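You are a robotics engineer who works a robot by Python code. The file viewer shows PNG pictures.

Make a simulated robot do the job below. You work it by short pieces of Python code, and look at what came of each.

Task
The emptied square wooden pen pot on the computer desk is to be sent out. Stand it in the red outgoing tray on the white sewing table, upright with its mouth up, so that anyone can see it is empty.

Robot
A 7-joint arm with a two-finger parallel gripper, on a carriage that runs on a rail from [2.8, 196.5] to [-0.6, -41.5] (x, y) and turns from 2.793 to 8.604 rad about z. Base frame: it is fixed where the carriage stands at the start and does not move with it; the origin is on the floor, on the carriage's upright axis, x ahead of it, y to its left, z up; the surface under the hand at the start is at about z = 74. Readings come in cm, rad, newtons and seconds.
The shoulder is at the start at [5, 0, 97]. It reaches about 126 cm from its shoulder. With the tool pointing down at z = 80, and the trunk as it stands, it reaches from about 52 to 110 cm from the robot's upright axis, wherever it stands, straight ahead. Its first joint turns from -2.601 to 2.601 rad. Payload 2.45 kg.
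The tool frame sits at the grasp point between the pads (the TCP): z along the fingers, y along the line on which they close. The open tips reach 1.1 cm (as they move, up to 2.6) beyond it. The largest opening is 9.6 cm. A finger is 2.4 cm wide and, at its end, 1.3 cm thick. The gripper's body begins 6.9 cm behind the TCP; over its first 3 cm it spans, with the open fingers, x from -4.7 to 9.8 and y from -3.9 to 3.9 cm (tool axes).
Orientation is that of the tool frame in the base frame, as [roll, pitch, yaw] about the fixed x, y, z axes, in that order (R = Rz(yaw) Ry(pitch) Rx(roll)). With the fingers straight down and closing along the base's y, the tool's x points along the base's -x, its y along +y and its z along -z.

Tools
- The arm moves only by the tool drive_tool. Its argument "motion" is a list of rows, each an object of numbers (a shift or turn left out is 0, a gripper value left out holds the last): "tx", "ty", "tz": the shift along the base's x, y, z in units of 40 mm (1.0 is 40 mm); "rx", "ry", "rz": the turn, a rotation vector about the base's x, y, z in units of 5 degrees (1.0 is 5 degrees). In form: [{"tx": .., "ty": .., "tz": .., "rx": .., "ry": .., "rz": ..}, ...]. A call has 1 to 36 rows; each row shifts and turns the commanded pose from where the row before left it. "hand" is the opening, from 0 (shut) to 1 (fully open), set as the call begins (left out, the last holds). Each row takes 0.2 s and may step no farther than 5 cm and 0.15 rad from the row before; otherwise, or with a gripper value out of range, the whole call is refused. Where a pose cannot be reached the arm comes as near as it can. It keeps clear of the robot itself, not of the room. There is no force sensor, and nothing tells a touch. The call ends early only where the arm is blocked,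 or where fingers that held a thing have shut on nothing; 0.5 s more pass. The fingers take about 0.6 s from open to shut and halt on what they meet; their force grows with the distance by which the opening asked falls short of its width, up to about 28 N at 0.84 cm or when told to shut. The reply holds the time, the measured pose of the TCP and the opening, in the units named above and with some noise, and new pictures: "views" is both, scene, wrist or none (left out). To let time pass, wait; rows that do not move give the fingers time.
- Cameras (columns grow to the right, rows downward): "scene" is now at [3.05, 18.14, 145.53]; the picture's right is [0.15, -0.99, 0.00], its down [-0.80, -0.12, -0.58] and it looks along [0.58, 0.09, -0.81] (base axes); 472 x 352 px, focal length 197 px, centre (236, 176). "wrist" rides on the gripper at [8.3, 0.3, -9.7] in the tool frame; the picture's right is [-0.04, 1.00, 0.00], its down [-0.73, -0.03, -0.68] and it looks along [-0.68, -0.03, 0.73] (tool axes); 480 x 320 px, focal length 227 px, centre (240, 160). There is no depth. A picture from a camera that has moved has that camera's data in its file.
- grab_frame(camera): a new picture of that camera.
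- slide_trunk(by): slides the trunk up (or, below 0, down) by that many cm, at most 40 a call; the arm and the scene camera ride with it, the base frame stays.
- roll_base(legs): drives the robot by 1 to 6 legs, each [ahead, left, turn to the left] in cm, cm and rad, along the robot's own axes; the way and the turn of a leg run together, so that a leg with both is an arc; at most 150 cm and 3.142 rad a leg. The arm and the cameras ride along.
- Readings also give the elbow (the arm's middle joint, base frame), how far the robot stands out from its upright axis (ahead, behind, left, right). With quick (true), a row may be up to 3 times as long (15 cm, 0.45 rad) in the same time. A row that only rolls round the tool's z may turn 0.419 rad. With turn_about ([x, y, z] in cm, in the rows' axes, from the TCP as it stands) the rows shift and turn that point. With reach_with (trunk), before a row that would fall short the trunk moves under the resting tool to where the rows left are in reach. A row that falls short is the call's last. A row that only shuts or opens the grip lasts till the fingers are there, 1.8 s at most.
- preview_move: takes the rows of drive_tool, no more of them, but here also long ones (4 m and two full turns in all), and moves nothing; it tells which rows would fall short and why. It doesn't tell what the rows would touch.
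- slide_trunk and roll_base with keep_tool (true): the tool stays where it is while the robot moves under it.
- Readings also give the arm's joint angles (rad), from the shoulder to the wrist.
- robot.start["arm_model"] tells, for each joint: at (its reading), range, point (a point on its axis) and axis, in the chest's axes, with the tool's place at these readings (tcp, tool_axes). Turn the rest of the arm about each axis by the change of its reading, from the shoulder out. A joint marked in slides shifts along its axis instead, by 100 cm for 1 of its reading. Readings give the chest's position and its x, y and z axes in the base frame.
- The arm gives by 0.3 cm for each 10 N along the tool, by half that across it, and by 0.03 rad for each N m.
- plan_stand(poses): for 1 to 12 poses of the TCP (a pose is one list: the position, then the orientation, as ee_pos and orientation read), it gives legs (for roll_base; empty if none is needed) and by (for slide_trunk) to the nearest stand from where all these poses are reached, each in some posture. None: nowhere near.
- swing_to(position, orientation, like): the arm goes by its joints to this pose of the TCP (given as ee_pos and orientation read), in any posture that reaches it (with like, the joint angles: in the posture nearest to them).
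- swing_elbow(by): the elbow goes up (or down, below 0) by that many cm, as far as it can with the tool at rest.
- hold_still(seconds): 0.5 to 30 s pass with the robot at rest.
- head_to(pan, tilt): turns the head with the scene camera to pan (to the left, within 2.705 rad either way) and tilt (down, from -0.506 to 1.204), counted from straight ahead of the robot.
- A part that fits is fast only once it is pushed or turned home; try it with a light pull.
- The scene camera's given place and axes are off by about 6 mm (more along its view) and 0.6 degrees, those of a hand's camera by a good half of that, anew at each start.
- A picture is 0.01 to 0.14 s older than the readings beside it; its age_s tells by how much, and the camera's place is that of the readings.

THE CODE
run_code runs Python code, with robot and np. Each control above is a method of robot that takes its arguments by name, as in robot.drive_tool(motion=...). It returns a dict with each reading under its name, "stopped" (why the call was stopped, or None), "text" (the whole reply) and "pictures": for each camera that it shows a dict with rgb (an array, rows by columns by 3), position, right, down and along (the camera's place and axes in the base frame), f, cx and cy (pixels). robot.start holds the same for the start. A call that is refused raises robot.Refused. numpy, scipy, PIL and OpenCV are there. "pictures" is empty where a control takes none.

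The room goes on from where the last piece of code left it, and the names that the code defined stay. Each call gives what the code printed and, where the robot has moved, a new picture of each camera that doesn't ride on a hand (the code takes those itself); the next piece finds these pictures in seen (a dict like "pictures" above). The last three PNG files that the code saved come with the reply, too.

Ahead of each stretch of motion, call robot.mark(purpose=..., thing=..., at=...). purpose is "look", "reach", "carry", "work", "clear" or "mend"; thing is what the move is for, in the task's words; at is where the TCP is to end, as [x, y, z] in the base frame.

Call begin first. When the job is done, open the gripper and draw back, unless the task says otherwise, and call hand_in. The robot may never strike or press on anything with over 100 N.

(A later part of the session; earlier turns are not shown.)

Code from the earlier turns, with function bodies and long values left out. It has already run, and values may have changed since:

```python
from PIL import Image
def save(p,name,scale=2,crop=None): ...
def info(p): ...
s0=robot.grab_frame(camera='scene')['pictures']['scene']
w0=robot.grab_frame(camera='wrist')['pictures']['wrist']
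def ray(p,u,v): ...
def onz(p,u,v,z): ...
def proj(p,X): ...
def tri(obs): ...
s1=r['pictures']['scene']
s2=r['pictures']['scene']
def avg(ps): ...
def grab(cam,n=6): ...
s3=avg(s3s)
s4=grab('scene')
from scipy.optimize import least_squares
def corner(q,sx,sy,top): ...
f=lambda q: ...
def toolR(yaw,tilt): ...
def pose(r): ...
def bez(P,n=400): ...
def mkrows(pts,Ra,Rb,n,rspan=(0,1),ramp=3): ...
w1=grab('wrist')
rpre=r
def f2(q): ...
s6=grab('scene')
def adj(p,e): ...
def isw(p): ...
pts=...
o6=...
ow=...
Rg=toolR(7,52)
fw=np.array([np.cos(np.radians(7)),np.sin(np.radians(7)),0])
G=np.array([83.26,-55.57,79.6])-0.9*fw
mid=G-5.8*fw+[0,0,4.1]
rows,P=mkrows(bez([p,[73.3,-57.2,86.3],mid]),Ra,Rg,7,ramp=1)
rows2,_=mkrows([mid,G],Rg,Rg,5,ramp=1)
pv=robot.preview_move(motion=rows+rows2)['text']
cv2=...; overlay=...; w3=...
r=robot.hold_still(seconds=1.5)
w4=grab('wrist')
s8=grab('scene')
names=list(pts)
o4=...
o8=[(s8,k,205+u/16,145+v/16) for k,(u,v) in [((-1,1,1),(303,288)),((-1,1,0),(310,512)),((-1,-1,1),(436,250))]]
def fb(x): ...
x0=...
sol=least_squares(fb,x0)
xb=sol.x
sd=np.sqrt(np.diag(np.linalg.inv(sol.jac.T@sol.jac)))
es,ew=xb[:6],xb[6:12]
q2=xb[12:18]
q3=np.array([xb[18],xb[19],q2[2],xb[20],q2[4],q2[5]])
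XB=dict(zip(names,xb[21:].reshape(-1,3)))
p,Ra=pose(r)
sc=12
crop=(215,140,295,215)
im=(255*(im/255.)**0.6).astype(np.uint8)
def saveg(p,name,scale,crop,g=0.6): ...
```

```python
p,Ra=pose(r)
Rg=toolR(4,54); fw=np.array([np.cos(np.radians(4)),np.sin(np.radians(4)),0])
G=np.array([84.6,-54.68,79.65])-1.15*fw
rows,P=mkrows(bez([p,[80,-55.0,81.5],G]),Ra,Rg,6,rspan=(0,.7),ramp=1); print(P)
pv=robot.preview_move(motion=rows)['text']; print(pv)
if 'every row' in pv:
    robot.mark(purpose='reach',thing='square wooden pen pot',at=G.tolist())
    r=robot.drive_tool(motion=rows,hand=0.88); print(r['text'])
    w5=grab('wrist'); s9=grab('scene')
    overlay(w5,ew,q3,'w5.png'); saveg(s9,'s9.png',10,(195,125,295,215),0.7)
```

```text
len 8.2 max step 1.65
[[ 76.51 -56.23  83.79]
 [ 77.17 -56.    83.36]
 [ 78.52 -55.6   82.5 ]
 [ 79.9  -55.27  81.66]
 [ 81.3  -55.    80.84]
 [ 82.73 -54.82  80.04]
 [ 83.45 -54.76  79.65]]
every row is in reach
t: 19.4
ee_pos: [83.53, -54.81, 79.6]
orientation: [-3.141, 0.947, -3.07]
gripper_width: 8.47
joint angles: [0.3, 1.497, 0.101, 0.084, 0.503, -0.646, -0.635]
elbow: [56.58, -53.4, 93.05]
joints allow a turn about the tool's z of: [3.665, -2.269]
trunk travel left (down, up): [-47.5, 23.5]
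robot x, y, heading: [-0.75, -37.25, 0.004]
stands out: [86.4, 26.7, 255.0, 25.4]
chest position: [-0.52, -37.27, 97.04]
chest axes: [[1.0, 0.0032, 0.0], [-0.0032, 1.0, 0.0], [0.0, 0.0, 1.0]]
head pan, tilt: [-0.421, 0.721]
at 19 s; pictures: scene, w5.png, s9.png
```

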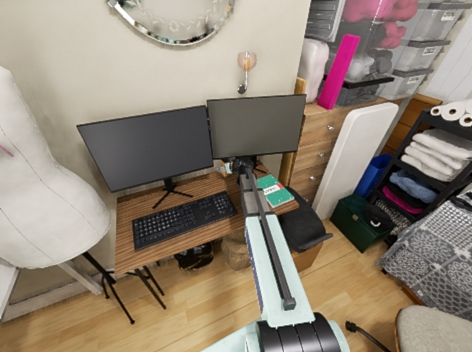

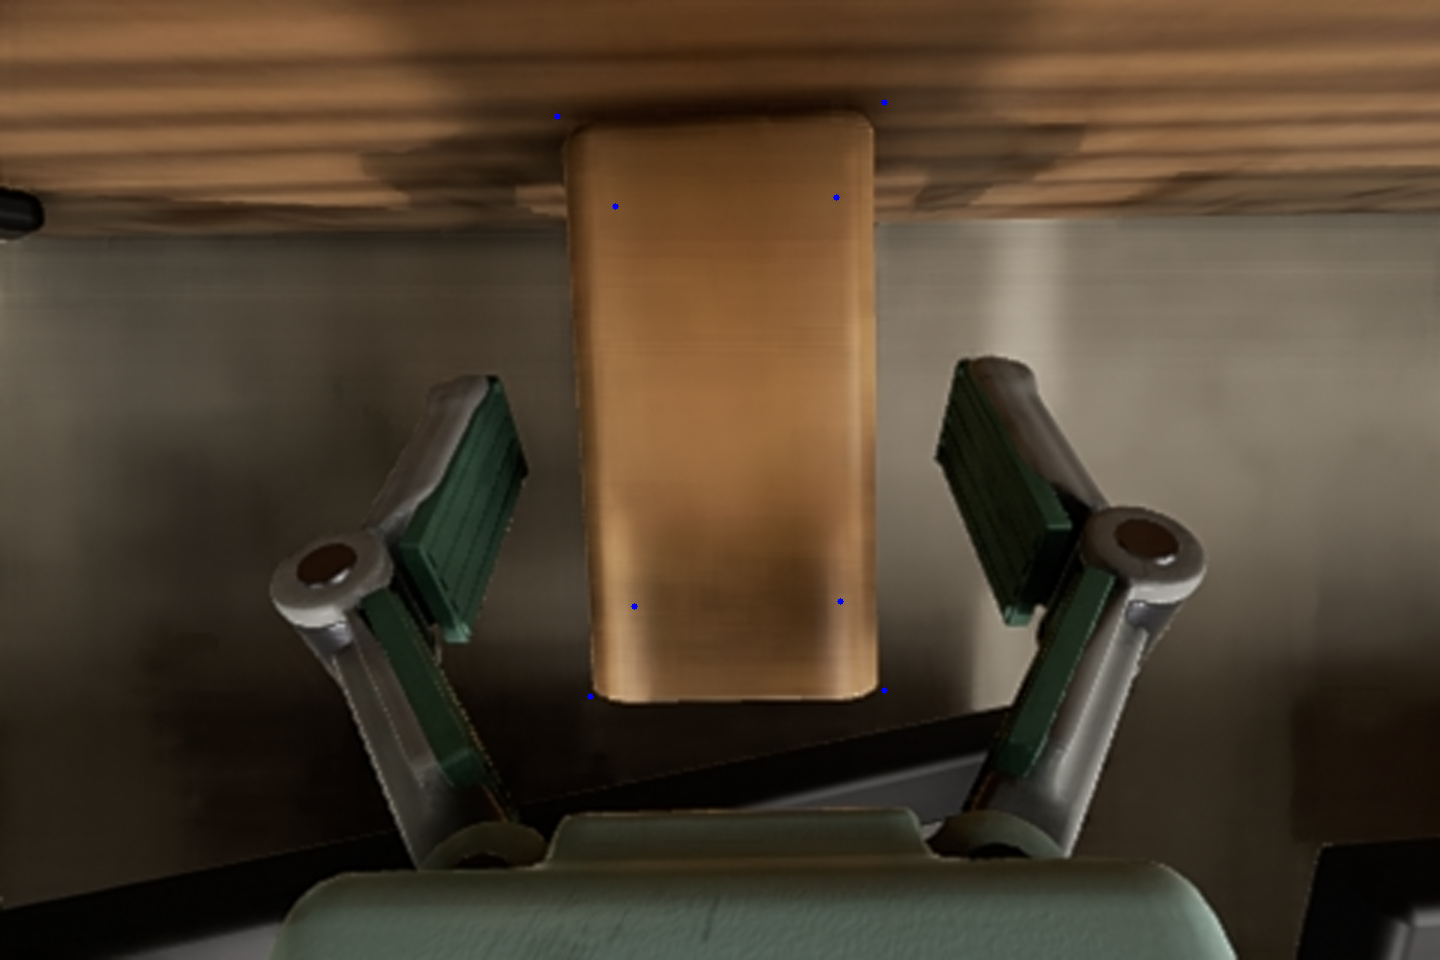

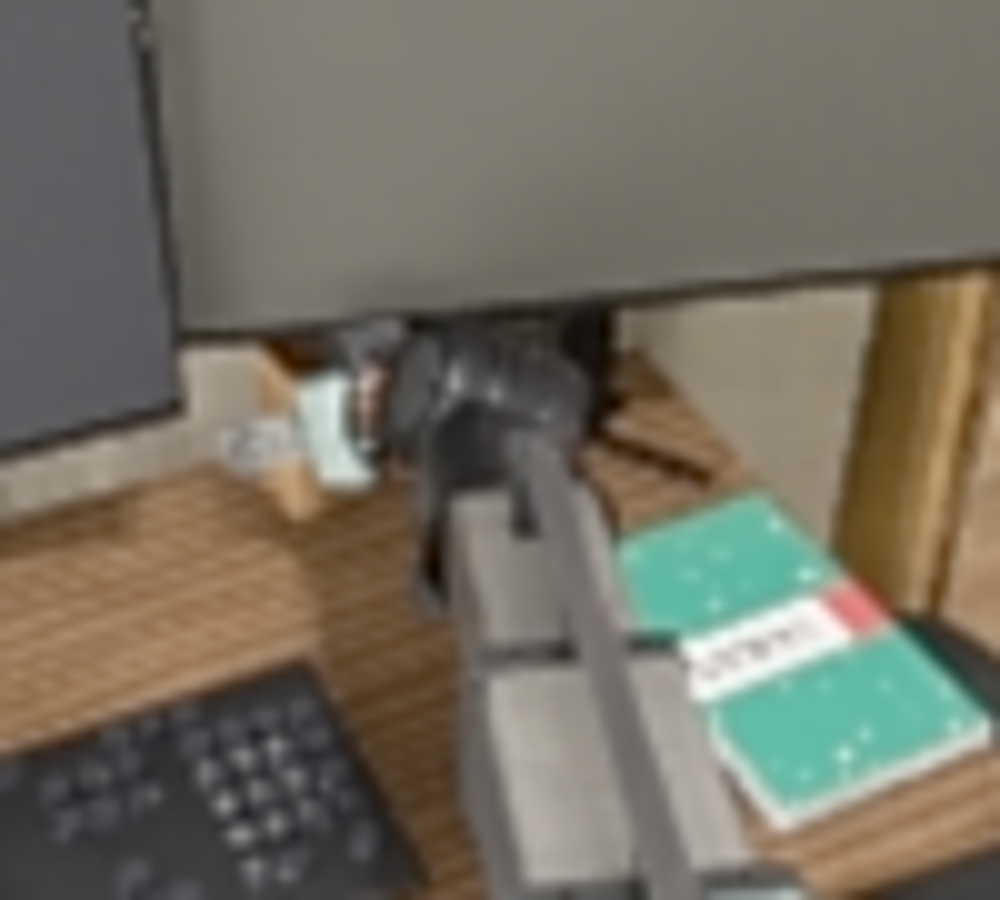

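```python
robot.mark(purpose='reach',thing='square wooden pen pot',at=G.tolist())
r=robot.drive_tool(motion=[{}],hand=0.0); print(r['text']); rgrasp=r
w6=grab('wrist'); overlay(w6,ew,q3,'w6.png')
```

```text
t: 20.5
ee_pos: [83.53, -54.8, 79.61]
orientation: [3.14, 0.947, -3.071]
gripper_width: 5.03
joint angles: [0.3, 1.497, 0.101, 0.084, 0.504, -0.646, -0.635]
elbow: [56.58, -53.4, 93.05]
joints allow a turn about the tool's z of: [3.665, -2.269]
trunk travel left (down, up): [-47.5, 23.5]
robot x, y, heading: [-0.75, -37.25, 0.004]
stands out: [87.0, 26.7, 255.0, 25.4]
chest position: [-0.52, -37.27, 97.04]
chest axes: [[1.0, 0.0032, 0.0], [-0.0032, 1.0, 0.0], [0.0, 0.0, 1.0]]
head pan, tilt: [-0.421, 0.721]
at 21 s; pictures: scene, w6.png
```

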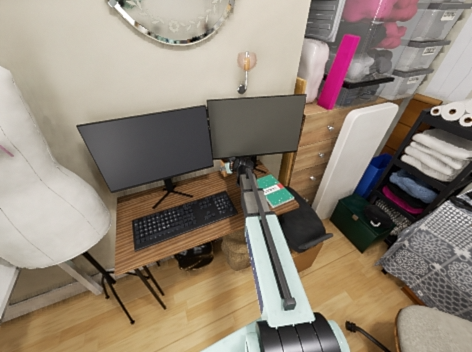

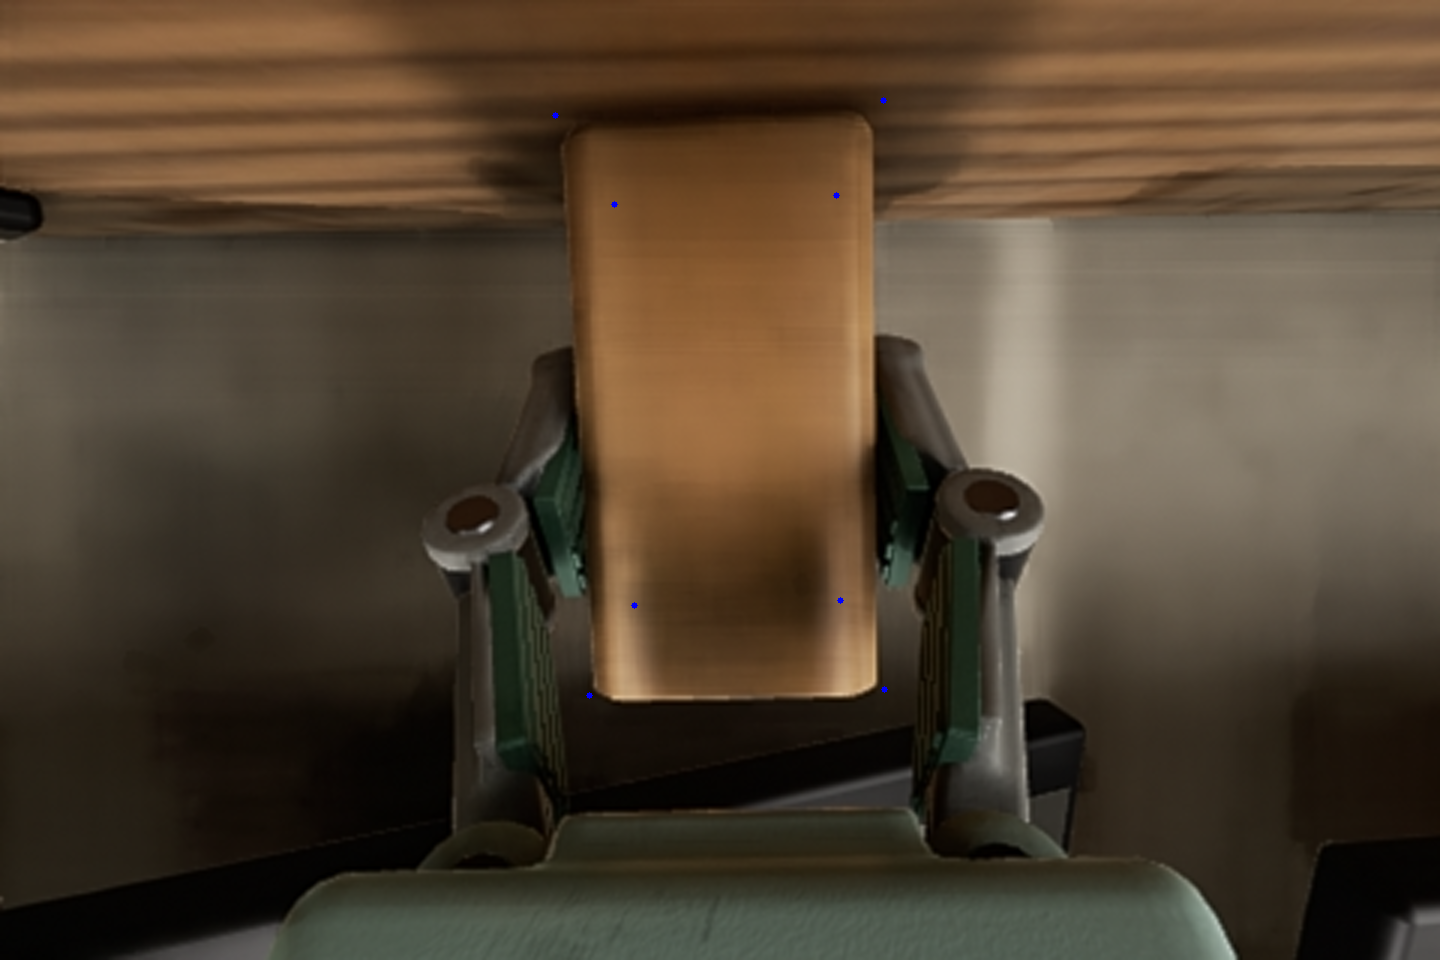

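```python
W0=adj(w0,ew); S0=adj(s0,es); S2=adj(s2,es); S3=adj(s3,es); S4=adj(s4,es); S1=adj(s1,es)
print('bed front',onz(W0,590/2,219/2,74),onz(W0,950/2,210/2,74),onz(S2,897/3,700/3,74))
print('bed far corner',tri([(S0,153/3,478/3),(S2,760/3,520/3)]))
print('head corner',tri([(S0,92/3,356/3),(S2,799/3,438/3)]),tri([(S0,146/3,415/3),(S2,794/3,485/3)]))
print('form hem centre seam',tri([(S0,741/3,496/3),(S3,482/3,688/3),(S1,343/3,764/3)]))
p,Ra=pose(rgrasp)
Rin=Ra.inv()
potT=np.array([Rin.apply(corner(np.r_[84.7,-54.7,74,.07,5.2,9.4],sx,sy,t)-p) for sx in(-1,0,1) for sy in(-1,1) for t in(0,1)])
camT=np.array([[x,y,z] for x,z in [(9.83,-8.27),(11.4,-9.95),(8.33,-12.8)] for y in(-1.9,2.5)])
key=[(p,4,54.2)]
for d,z,th in [(0.3,80.2,54.2),(1.3,80.5,53),(2.9,80.6,50.5),(4.7,80.9,47),(6.6,81.5,45.5),(8.6,82.8,45.5)]:
    X=p-d*fw; X[2]=z; key.append((X,4,th))
T=np.array([41.5,17.5,97])
X0=key[-1][0]
B=bez([X0,X0+[-11,-1,10],[67,-18,97],T])
L=np.r_[0,np.cumsum(np.linalg.norm(np.diff(B,axis=0),axis=1))]
v=np.array([.68,.82,.94]+[1]*16+[.75,.5,.25]); s=np.cumsum(v)/v.sum()
for si in s:
    X=np.array([np.interp(si*L[-1],L,B[:,k]) for k in range(3)])
    key.append((X,4+26*np.clip((si-.12)/.88,0,1),45.5+8.7*np.clip((si-.05)/.35,0,1)))
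def keyrows(key,Ra):
    rows=[];Rp=Ra
    for (Xa,_,_),(Xb,yw,th) in zip(key[:-1],key[1:]):
        Rn=toolR(yw,th); w=np.degrees((Rn*Rp.inv()).as_rotvec())/5; Rp=Rn
        rows.append({k:float(round(x,4)) for k,x in zip(['tx','ty','tz','rx','ry','rz'],np.r_[(Xb-Xa)/4,w])})
    return rows
rows=keyrows(key,Ra)
for X,yw,th in key:
    R=toolR(yw,th); pp=X+R.apply(potT); cc=X+R.apply(camT); wr=X+R.apply([0,0,-21.66])
    print(X,'pot z',pp[:,2].min().round(1),pp[:,2].max().round(1),'backtop',pp[-1],'cam',cc[1],'wrist d',np.linalg.norm(wr-[4.5,-37.2,97]).round(1))
print(max(np.linalg.norm([q['tx'],q['ty'],q['tz']])*4 for q in rows),len(rows))
print(robot.preview_move(motion=rows)['text'])
```

```text
bed front [46.68 65.08 74.  ] [47.04 97.9  74.  ] [48.31 64.1  74.  ]
bed far corner (array([ 45.11, 102.25,  83.3 ]), [[0.01, 0.48], [0.25, -0.26]])
head corner (array([ 49.84,  99.26, 100.78]), [[0.04, 0.3], [0.14, -0.17]]) (array([46.84, 94.94, 94.72]), [[0.02, 0.13], [0.06, -0.07]])
form hem centre seam (array([49.39, 20.54, 89.25]), [[-0.11, -0.27], [0.45, 0.73], [-0.35, -0.47]])
[ 83.53 -54.8   79.61] pot z 74.0 83.4 backtop [ 87.12 -51.93  83.39] cam [ 70.93 -53.18  76.47] wrist d 64.5
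[ 83.23 -54.82  80.2 ] pot z 74.6 84.0 backtop [ 86.82 -51.95  83.98] cam [ 70.63 -53.2   77.06] wrist d 64.2
[ 82.23 -54.89  80.5 ] pot z 74.8 84.3 backtop [ 85.9  -52.01  84.2 ] cam [ 69.57 -53.27  77.63] wrist d 63.5
[ 80.64 -55.    80.6 ] pot z 74.8 84.5 backtop [ 84.46 -52.11  84.13] cam [ 67.86 -53.39  78.28] wrist d 62.5
[ 78.84 -55.13  80.9 ] pot z 74.9 84.8 backtop [ 82.88 -52.23  84.18] cam [ 65.95 -53.52  79.35] wrist d 61.6
[ 76.95 -55.26  81.5 ] pot z 75.4 85.5 backtop [ 81.06 -52.35  84.67] cam [ 64.01 -53.66  80.29] wrist d 60.2
[ 74.95 -55.4   82.8 ] pot z 76.7 86.8 backtop [ 79.07 -52.49  85.97] cam [ 62.02 -53.8   81.59] wrist d 58.3
[ 72.88 -55.07  84.77] pot z 78.6 88.7 backtop [ 77.   -52.16  87.94] cam [ 59.95 -53.47  83.55] wrist d 56.3
[ 70.8  -53.33  86.92] pot z 80.8 90.9 backtop [ 74.88 -50.42  90.13] cam [ 57.88 -51.72  85.56] wrist d 53.8
[ 69.05 -50.3   88.83] pot z 82.8 92.8 backtop [ 73.06 -47.39  92.13] cam [ 56.16 -48.71  87.21] wrist d 51.1
[ 67.62 -46.59  90.35] pot z 84.4 94.3 backtop [ 71.49 -43.59  93.74] cam [ 54.73 -45.33  88.46] wrist d 48.8
[ 66.42 -42.69  91.54] pot z 85.7 95.4 backtop [ 70.13 -39.6   95.02] cam [ 53.54 -41.76  89.37] wrist d 46.9
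[ 65.3 -38.7  92.5] pot z 86.7 96.4 backtop [ 68.86 -35.53  96.07] cam [ 52.46 -38.1   90.06] wrist d 45.3
[ 64.21 -34.67  93.3 ] pot z 87.6 97.1 backtop [ 67.61 -31.42  96.95] cam [ 51.42 -34.39  90.58] wrist d 43.9
[ 63.11 -30.62  93.97] pot z 88.3 97.8 backtop [ 66.34 -27.29  97.71] cam [ 50.37 -30.65  90.98] wrist d 42.8
[ 61.95 -26.56  94.54] pot z 88.9 98.3 backtop [ 65.05 -23.17  98.32] cam [ 49.25 -26.92  91.4 ] wrist d 42.1
[ 60.73 -22.52  95.03] pot z 89.4 98.8 backtop [ 63.74 -19.04  98.81] cam [ 48.04 -23.2   91.89] wrist d 41.9
[ 59.43 -18.49  95.44] pot z 89.8 99.2 backtop [ 62.35 -14.94  99.22] cam [ 46.77 -19.5   92.3 ] wrist d 42.0
[ 58.04 -14.49  95.79] pot z 90.2 99.6 backtop [ 60.86 -10.86  99.57] cam [ 45.4  -15.83  92.66] wrist d 42.3
[ 56.54 -10.52  96.09] pot z 90.5 99.9 backtop [59.27 -6.82 99.87] cam [ 43.94 -12.18  92.95] wrist d 42.8
[54.93 -6.59 96.33] pot z 90.7 100.1 backtop [ 57.57  -2.82 100.12] cam [42.38 -8.58 93.2 ] wrist d 43.6
[53.21 -2.7  96.54] pot z 90.9 100.3 backtop [ 55.75   1.13 100.32] cam [40.72 -5.02 93.4 ] wrist d 44.5
[51.37  1.13 96.7 ] pot z 91.1 100.5 backtop [ 53.8    5.02 100.48] cam [38.94 -1.51 93.56] wrist d 45.6
[49.4   4.89 96.82] pot z 91.2 100.6 backtop [ 51.73   8.85 100.61] cam [37.04  1.93 93.69] wrist d 46.9
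[47.3   8.59 96.91] pot z 91.3 100.7 backtop [ 49.54  12.61 100.7 ] cam [35.03  5.32 93.78] wrist d 48.3
[45.08 12.22 96.97] pot z 91.4 100.8 backtop [ 47.21  16.29 100.75] cam [32.89  8.62 93.83] wrist d 49.9
[43.33 14.88 96.99] pot z 91.4 100.8 backtop [ 45.37  19.   100.78] cam [31.21 11.05 93.86] wrist d 51.1
[42.12 16.63 97.  ] pot z 91.4 100.8 backtop [ 44.11  20.78 100.78] cam [30.05 12.65 93.86] wrist d 51.9
[41.5 17.5 97. ] pot z 91.4 100.8 backtop [ 43.47  21.66 100.78] cam [29.46 13.44 93.86] wrist d 52.4
4.253476563941549 28
would fall short: row 12, 13, 14, 15, 16, 17, 18, 19, 20, 21, 22, 23, 24, 25, 26, 27, 28 (row 12: joint 3, 4 at its end (1 is at the shoulder); short by 3.2 cm and 0.035 rad; another posture of the arm reaches the last pose; with reach_with the robot looks for a place from which the rows are in reach)
at 21 s; pictures: scene
```

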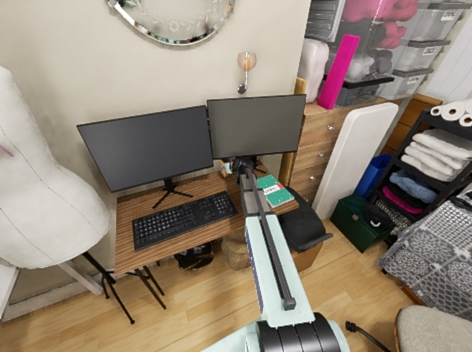

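```python
hem=[(S0,[(665,470),(700,490),(741,497),(790,492),(835,476)]),(S3,[(360,680),(400,697),(440,699),(482,690),(530,668),(570,638)]),(S4,[(50,802),(100,806),(160,798),(220,775),(280,735),(320,690)]),(S1,[(190,790),(230,798),(290,785),(343,764),(400,722),(435,680)]),(S2,[(1180,840),(1220,910),(1260,965),(1330,1030)])]
def fe(e):
    out=[]
    for c,l in hem:
        for u,v in l:
            X=onz(c,u/3,v/3,e[4]); d=X[:2]-e[:2]; rr=np.hypot(d[0]/e[2],d[1]/e[3]); out.append((rr-1)/rr*np.linalg.norm(d)/(147-e[4])*60)
    return np.array(out)
so=least_squares(fe,[70,22,13,18,80]); E=so.x; print('hem',E,np.std(so.fun))
Sh=np.array([4.5,-37.2,97])
key=key[:7]
W0p=key[-1][0]+toolR(4,45.5).apply([0,0,-21.66]); print(W0p)
Wend=Sh+[15.5,45,19]
B=bez([W0p,W0p+[-10,0,9],[57,-35,123],[45,-3,120],Wend])
L=np.r_[0,np.cumsum(np.linalg.norm(np.diff(B,axis=0),axis=1))]; sN=L/L[-1]
yaw=4+51*np.clip((sN-.08)/.8,0,1); th=45.5+8.7*np.clip((sN-.05)/.35,0,1)
TC=np.array([b+toolR(y,t).apply([0,0,21.66]) for b,y,t in zip(B,yaw,th)])
L2=np.r_[0,np.cumsum(np.linalg.norm(np.diff(TC,axis=0),axis=1))]
v=np.array([.62,.78,.92]+[1]*20+[.75,.5,.25]); s=np.cumsum(v)/v.sum()
for si in s:
    g=lambda a:np.interp(si*L2[-1],L2,a)
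    key.append((np.array([g(TC[:,k]) for k in range(3)]),g(yaw),g(th)))
rows=keyrows(key,Ra)
a=np.linspace(0,2*np.pi,200); ell=np.c_[E[0]+(E[2]+1)*np.cos(a),E[1]+(E[3]+1)*np.sin(a)]
for X,yw,t in key[6:]:
    R=toolR(yw,t); pp=X+R.apply(potT); wr=X+R.apply([0,0,-21.66])
    print(X,round(yw),'pot xmax',pp[:,0].max().round(1),'form',np.min(np.linalg.norm(pp[:,None,:2]-ell[None],axis=2)).round(1),'wrist',wr,np.linalg.norm(wr-Sh).round(1))
print(max(np.linalg.norm([q['tx'],q['ty'],q['tz']])*4 for q in rows),len(rows))
print(robot.preview_move(motion=rows)['text'])
```

```text
hem [77.08 21.33 18.65 18.99 77.78] 0.2908675988359382
[ 59.54 -56.48  97.98]
[ 74.95 -55.4   82.8 ] 4 pot xmax 79.4 form 53.9 wrist [ 59.54 -56.48  97.98] 58.3
[ 73.18 -55.08  84.71] 4 pot xmax 77.7 form 53.5 wrist [ 57.77 -56.15  99.9 ] 56.6
[ 71.69 -53.82  87.38] 4 pot xmax 76.1 form 52.3 wrist [ 56.16 -54.91 102.43] 54.9
[ 70.78 -51.27  90.17] 6 pot xmax 75.2 form 49.6 wrist [ 55.03 -52.88 104.96] 53.5
[ 70.15 -47.97  92.78] 8 pot xmax 74.6 form 46.2 wrist [ 54.23 -50.34 107.28] 52.5
[ 69.64 -44.42  95.08] 11 pot xmax 74.2 form 42.5 wrist [ 53.6  -47.56 109.29] 51.7
[ 69.15 -40.71  97.11] 14 pot xmax 73.7 form 38.7 wrist [ 53.02 -44.63 111.03] 51.1
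[ 68.61 -36.9   98.92] 16 pot xmax 73.1 form 34.9 wrist [ 52.44 -41.59 112.55] 50.6
[ 67.97 -33.01 100.52] 19 pot xmax 72.5 form 31.0 wrist [ 51.81 -38.49 113.86] 50.2
[ 67.22 -29.07 101.95] 21 pot xmax 71.7 form 27.1 wrist [ 51.1  -35.34 114.99] 50.0
[ 66.32 -25.1  103.2 ] 24 pot xmax 70.8 form 23.3 wrist [ 50.3  -32.17 115.94] 49.8
[ 65.09 -21.13 104.08] 26 pot xmax 69.6 form 19.7 wrist [ 49.36 -28.93 116.75] 49.7
[ 63.65 -17.18 104.74] 29 pot xmax 68.2 form 16.3 wrist [ 48.28 -25.69 117.41] 49.7
[ 62.04 -13.27 105.25] 32 pot xmax 66.6 form 13.2 wrist [ 47.07 -22.47 117.92] 49.7
[ 60.24  -9.43 105.63] 34 pot xmax 64.8 form 10.6 wrist [ 45.7  -19.29 118.3 ] 49.7
[ 58.26  -5.67 105.88] 37 pot xmax 62.8 form 8.7 wrist [ 44.18 -16.17 118.55] 49.8
[ 56.1   -2.   106.01] 39 pot xmax 60.7 form 7.5 wrist [ 42.51 -13.13 118.68] 49.9
[ 53.75   1.54 106.02] 42 pot xmax 58.3 form 7.1 wrist [ 40.67 -10.19 118.69] 50.1
[ 51.2    4.95 105.94] 44 pot xmax 55.7 form 6.7 wrist [ 38.66  -7.36 118.61] 50.2
[ 48.46   8.21 105.76] 47 pot xmax 52.9 form 7.3 wrist [ 36.49  -4.65 118.43] 50.4
[ 45.54  11.29 105.5 ] 50 pot xmax 50.0 form 8.9 wrist [ 34.16  -2.1  118.17] 50.6
[ 42.42  14.17 105.17] 52 pot xmax 46.8 form 11.2 wrist [ 31.66   0.29 117.84] 50.8
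[ 39.13  16.84 104.77] 55 pot xmax 43.4 form 14.1 wrist [ 29.     2.48 117.44] 50.9
[ 35.66  19.25 104.23] 55 pot xmax 39.9 form 17.5 wrist [ 25.59   4.86 116.9 ] 51.1
[ 32.93  20.83 103.79] 55 pot xmax 37.2 form 20.2 wrist [ 22.85   6.44 116.46] 51.2
[ 31.04  21.76 103.48] 55 pot xmax 35.3 form 22.2 wrist [ 20.96   7.37 116.15] 51.2
[ 30.08  22.19 103.33] 55 pot xmax 34.4 form 23.1 wrist [ 20.    7.8 116. ] 51.2
4.2568797962827185 32
every row is in reach
at 21 s; pictures: scene
```

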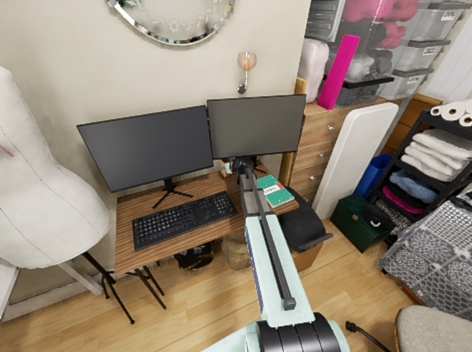

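```python
im=cv2.resize(np.asarray(w0['rgb']).astype(np.uint8),None,fx=2,fy=2)
for t in a[::3]:
    u=proj(W0,[E[0]+E[2]*np.cos(t),E[1]+E[3]*np.sin(t),E[4]])*2; cv2.circle(im,(int(u[0]),int(u[1])),2,(255,0,0),-1)
Image.fromarray(im).save('hem.png')
key=key[:7]
Wend=Sh+[17,44.5,18.5]
B=bez([W0p,W0p+[-10,0,9],[57,-35,123],[44.5,-4,120],Wend])
L=np.r_[0,np.cumsum(np.linalg.norm(np.diff(B,axis=0),axis=1))]; sN=L/L[-1]
yaw=4+41*np.clip((sN-.08)/.6,0,1); th=45.5+8.7*np.clip((sN-.05)/.35,0,1)
TC=np.array([b+toolR(y,t).apply([0,0,21.66]) for b,y,t in zip(B,yaw,th)])
L2=np.r_[0,np.cumsum(np.linalg.norm(np.diff(TC,axis=0),axis=1))]
v=np.array([.62,.78,.92]+[1]*19+[.75,.5,.25]); s=np.cumsum(v)/v.sum()
for si in s:
    g=lambda a:np.interp(si*L2[-1],L2,a)
    key.append((np.array([g(TC[:,k]) for k in range(3)]),g(yaw),g(th)))
rows=keyrows(key,Ra)
for X,yw,t in key[6::2]:
    R=toolR(yw,t); pp=X+R.apply(potT); wr=X+R.apply([0,0,-21.66])
    print(X,round(yw),'pot xmax',pp[:,0].max().round(1),'form',np.min(np.linalg.norm(pp[:,None,:2]-ell[None],axis=2)).round(1),'wrist',np.linalg.norm(wr-Sh).round(1))
print(max(np.linalg.norm([q['tx'],q['ty'],q['tz']])*4 for q in rows),len(rows),key[-1])
print(robot.preview_move(motion=rows)['text'])
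```

```text
[ 74.95 -55.4   82.8 ] 4 pot xmax 79.4 form 53.9 wrist 58.3
[ 71.71 -53.84  87.36] 4 pot xmax 76.2 form 52.3 wrist 54.9
[ 70.15 -47.99  92.71] 9 pot xmax 74.7 form 46.2 wrist 52.5
[ 69.11 -40.77  97.01] 14 pot xmax 73.7 form 38.8 wrist 51.1
[ 67.88 -33.12 100.42] 20 pot xmax 72.4 form 31.1 wrist 50.2
[ 66.19 -25.26 103.09] 25 pot xmax 70.7 form 23.5 wrist 49.8
[ 63.48 -17.39 104.63] 31 pot xmax 68.0 form 16.5 wrist 49.6
[ 60.07  -9.69 105.52] 36 pot xmax 64.6 form 11.0 wrist 49.6
[ 55.95  -2.29 105.88] 42 pot xmax 60.5 form 7.9 wrist 49.7
[ 51.21   4.73 105.75] 45 pot xmax 55.7 form 6.8 wrist 50.1
[ 45.73  11.14 105.04] 45 pot xmax 50.2 form 8.7 wrist 50.5
[ 39.31  16.54 103.88] 45 pot xmax 43.8 form 13.9 wrist 50.9
[ 34.85  19.25 103.01] 45 pot xmax 39.3 form 18.1 wrist 51.1
4.237135655133076 31 (array([ 33.92,  19.72, 102.83]), np.float64(45.0), np.float64(54.2))
every row is in reach
at 21 s; pictures: scene, hem.png
```

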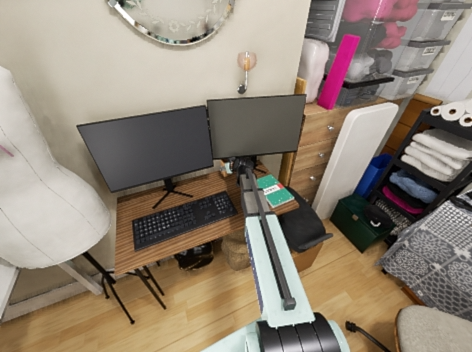

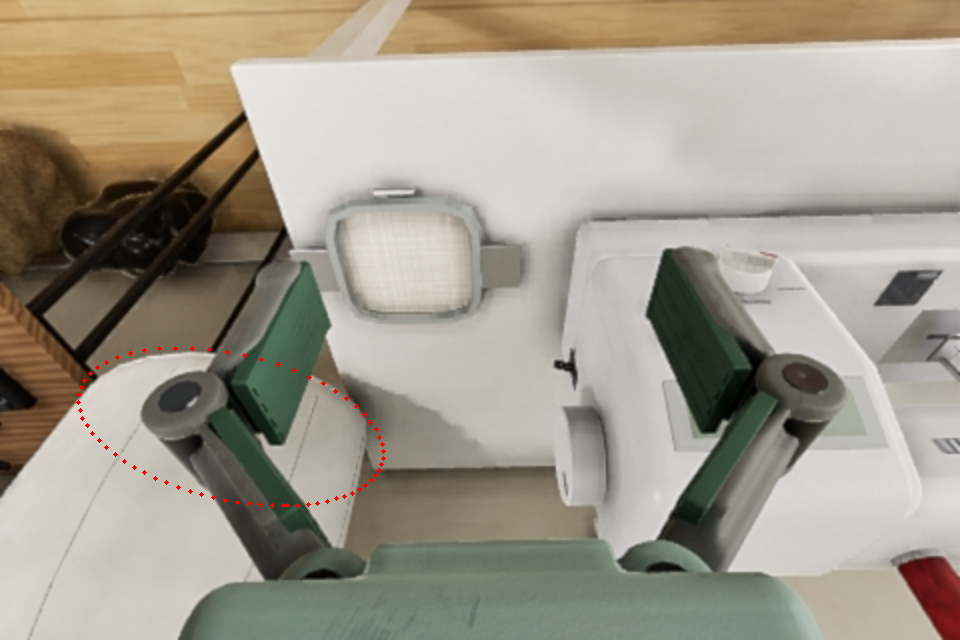

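```python
robot.mark(purpose='carry',thing='square wooden pen pot',at=key[-1][0].tolist())
r=robot.drive_tool(motion=rows); print(r['text'])
w7=grab('wrist',3); s10=grab('scene')
save(w7,'w7.png',3); save(s10,'s10.png',3)
Image.fromarray(np.clip(np.abs(s10['rgb']-s4['rgb'])*3,0,255).astype(np.uint8)).resize((944,704)).save('diff.png')
```

```text
t: 27.2
ee_pos: [33.96, 19.86, 102.78]
orientation: [-3.135, 0.944, -2.355]
gripper_width: 5.03
joint angles: [-1.206, 1.939, 0.033, 0.019, -0.393, -1.075, 0.452]
elbow: [18.14, -1.32, 111.95]
joints allow a turn about the tool's z of: [2.443, -3.316]
trunk travel left (down, up): [-47.5, 23.5]
robot x, y, heading: [-0.75, -37.25, 0.004]
stands out: [39.1, 26.7, 255.0, 25.4]
chest position: [-0.53, -37.26, 97.04]
chest axes: [[1.0, 0.0032, 0.0], [-0.0032, 1.0, 0.0], [0.0, 0.0, 1.0]]
head pan, tilt: [-0.421, 0.721]
at 27 s; pictures: scene, w7.png, s10.png, diff.png
```

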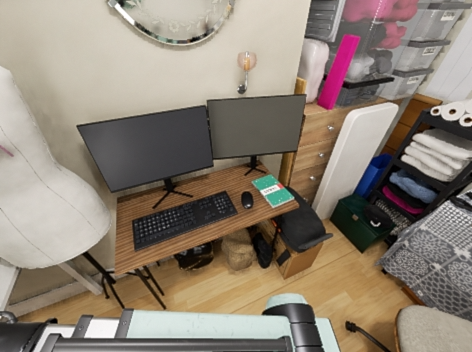

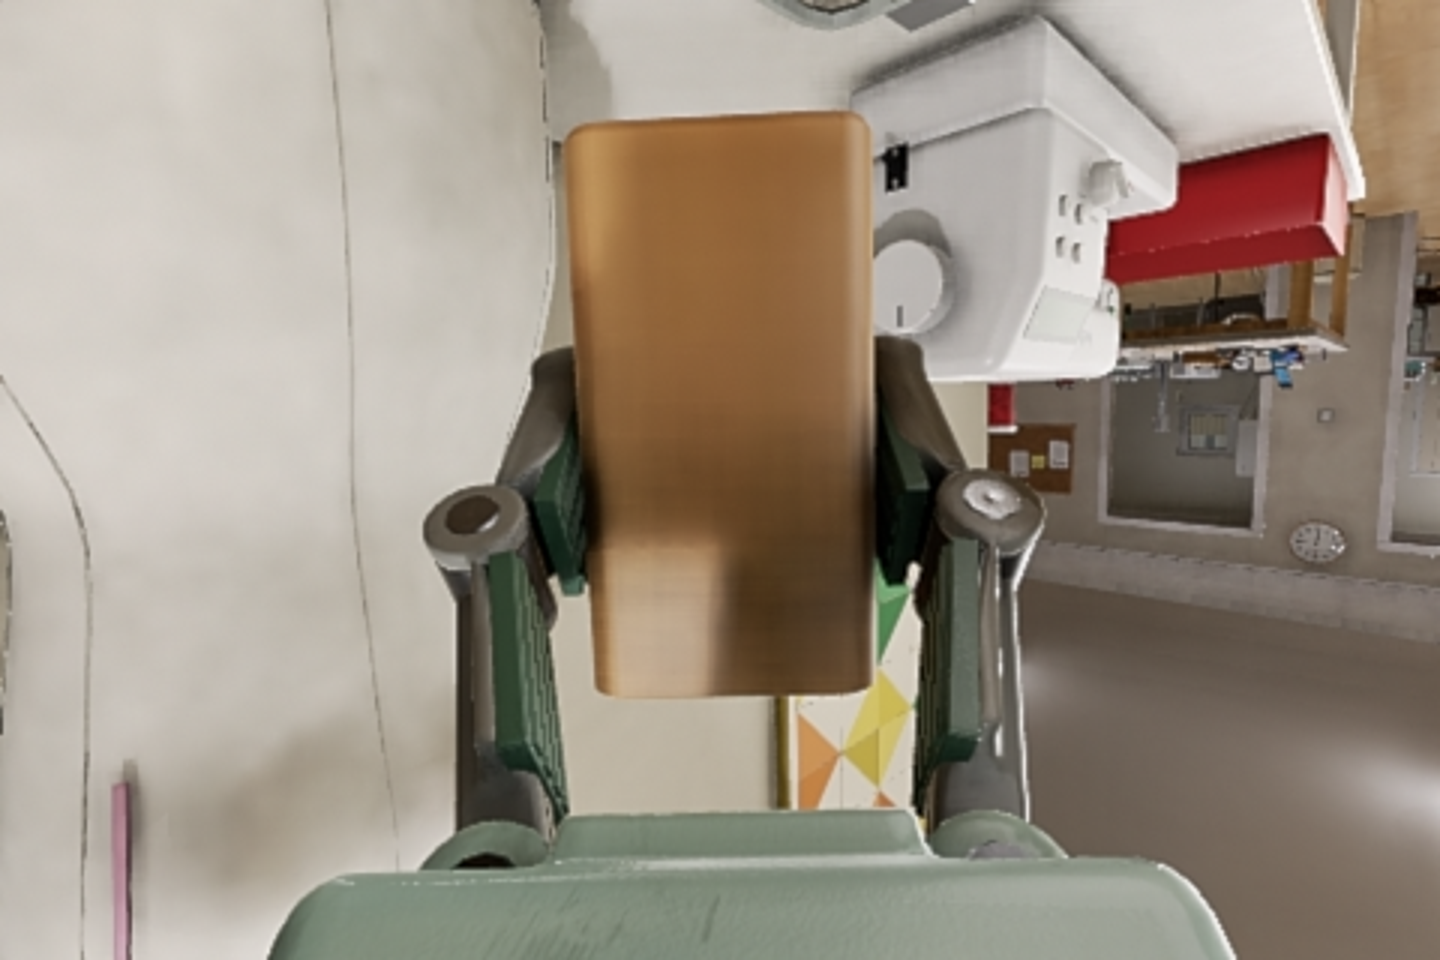

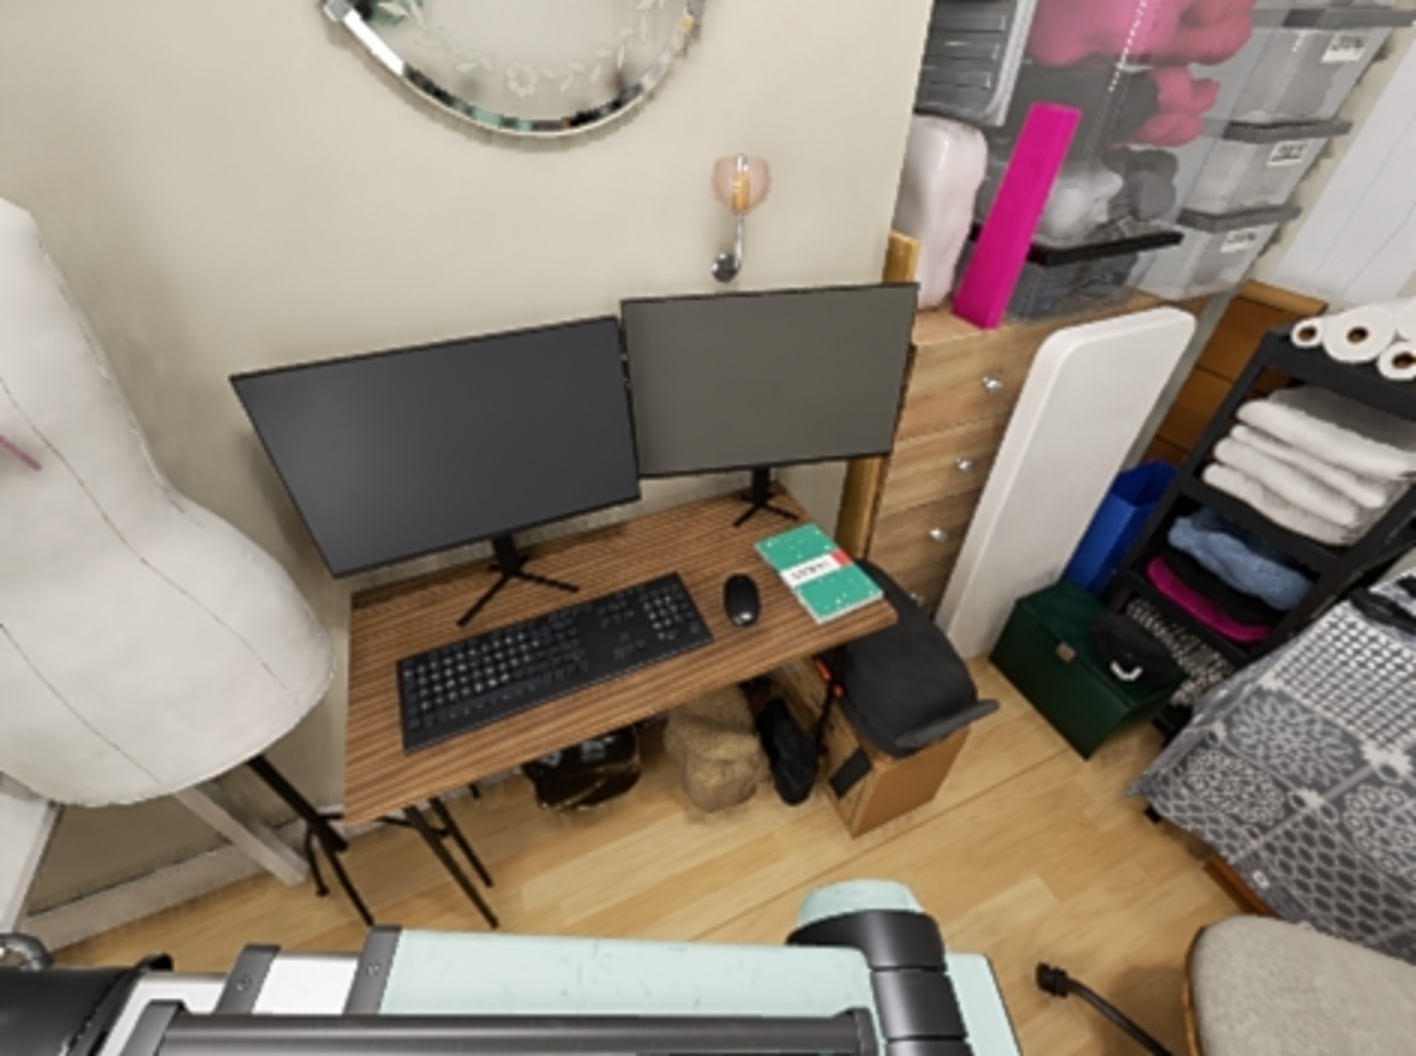

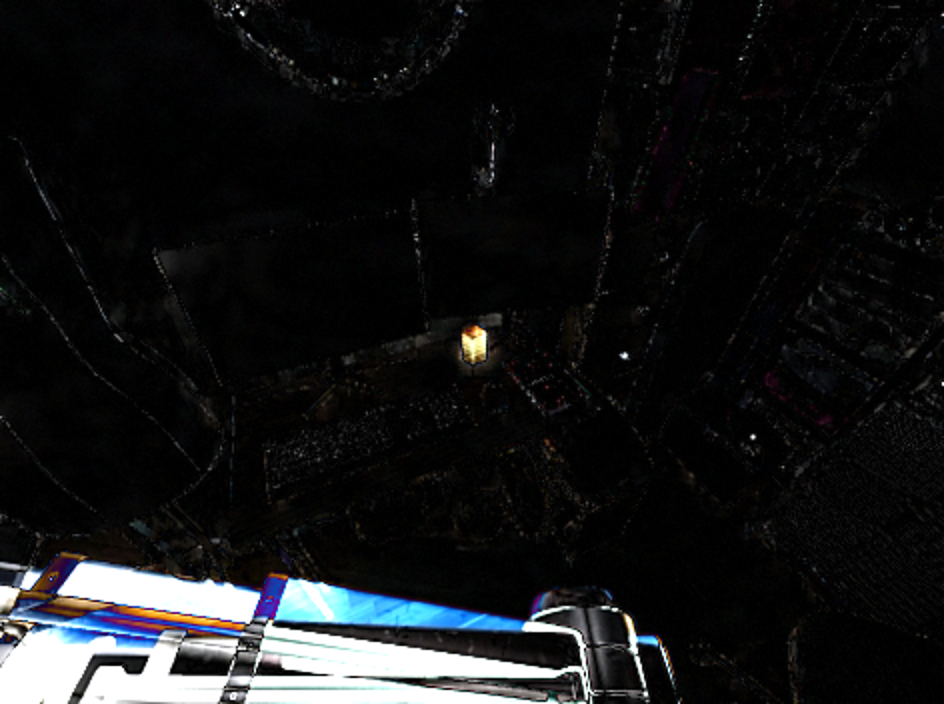

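```python
robot.mark(purpose='carry',thing='square wooden pen pot',at=[35.6,135,102.8])
r=robot.head_to(pan=0.55,tilt=0.85)
s11=grab('scene',3)
r=robot.roll_base(legs=[[2.0,115,0]]); print(r['text'])
s12=grab('scene'); w8=grab('wrist',3); print(info(s12))
save(s11,'s11.png',3); save(s12,'s12.png',3); save(w8,'w8.png',3)
```

```text
t: 34.8
ee_pos: [35.31, 134.31, 102.72]
orientation: [-3.136, 0.944, -2.351]
gripper_width: 5.03
joint angles: [-1.204, 1.939, 0.033, 0.021, -0.393, -1.075, 0.45]
elbow: [19.33, 113.59, 112.05]
trunk travel left (down, up): [-47.5, 23.5]
robot x, y, heading: [0.92, 76.9, 0.008]
stands out: [39.2, 26.7, 140.7, 139.8]
chest position: [1.11, 77.15, 97.08]
chest axes: [[1.0, 0.0077, -0.0002], [-0.0077, 1.0, -0.0001], [0.0002, 0.0001, 1.0]]
head pan, tilt: [0.552, 0.848]
{'position': [3.47, 98.39, 146.3], 'right': [0.5298, -0.8481, 0.0], 'down': [-0.6367, -0.3977, -0.6606], 'along': [0.5603, 0.35, -0.7507], 'f': 197.3, 'cx': 236.0, 'cy': 176.0, 'age_s': 0.047, 'rgb': None}
at 35 s; pictures: scene, s11.png, s12.png, w8.png
```

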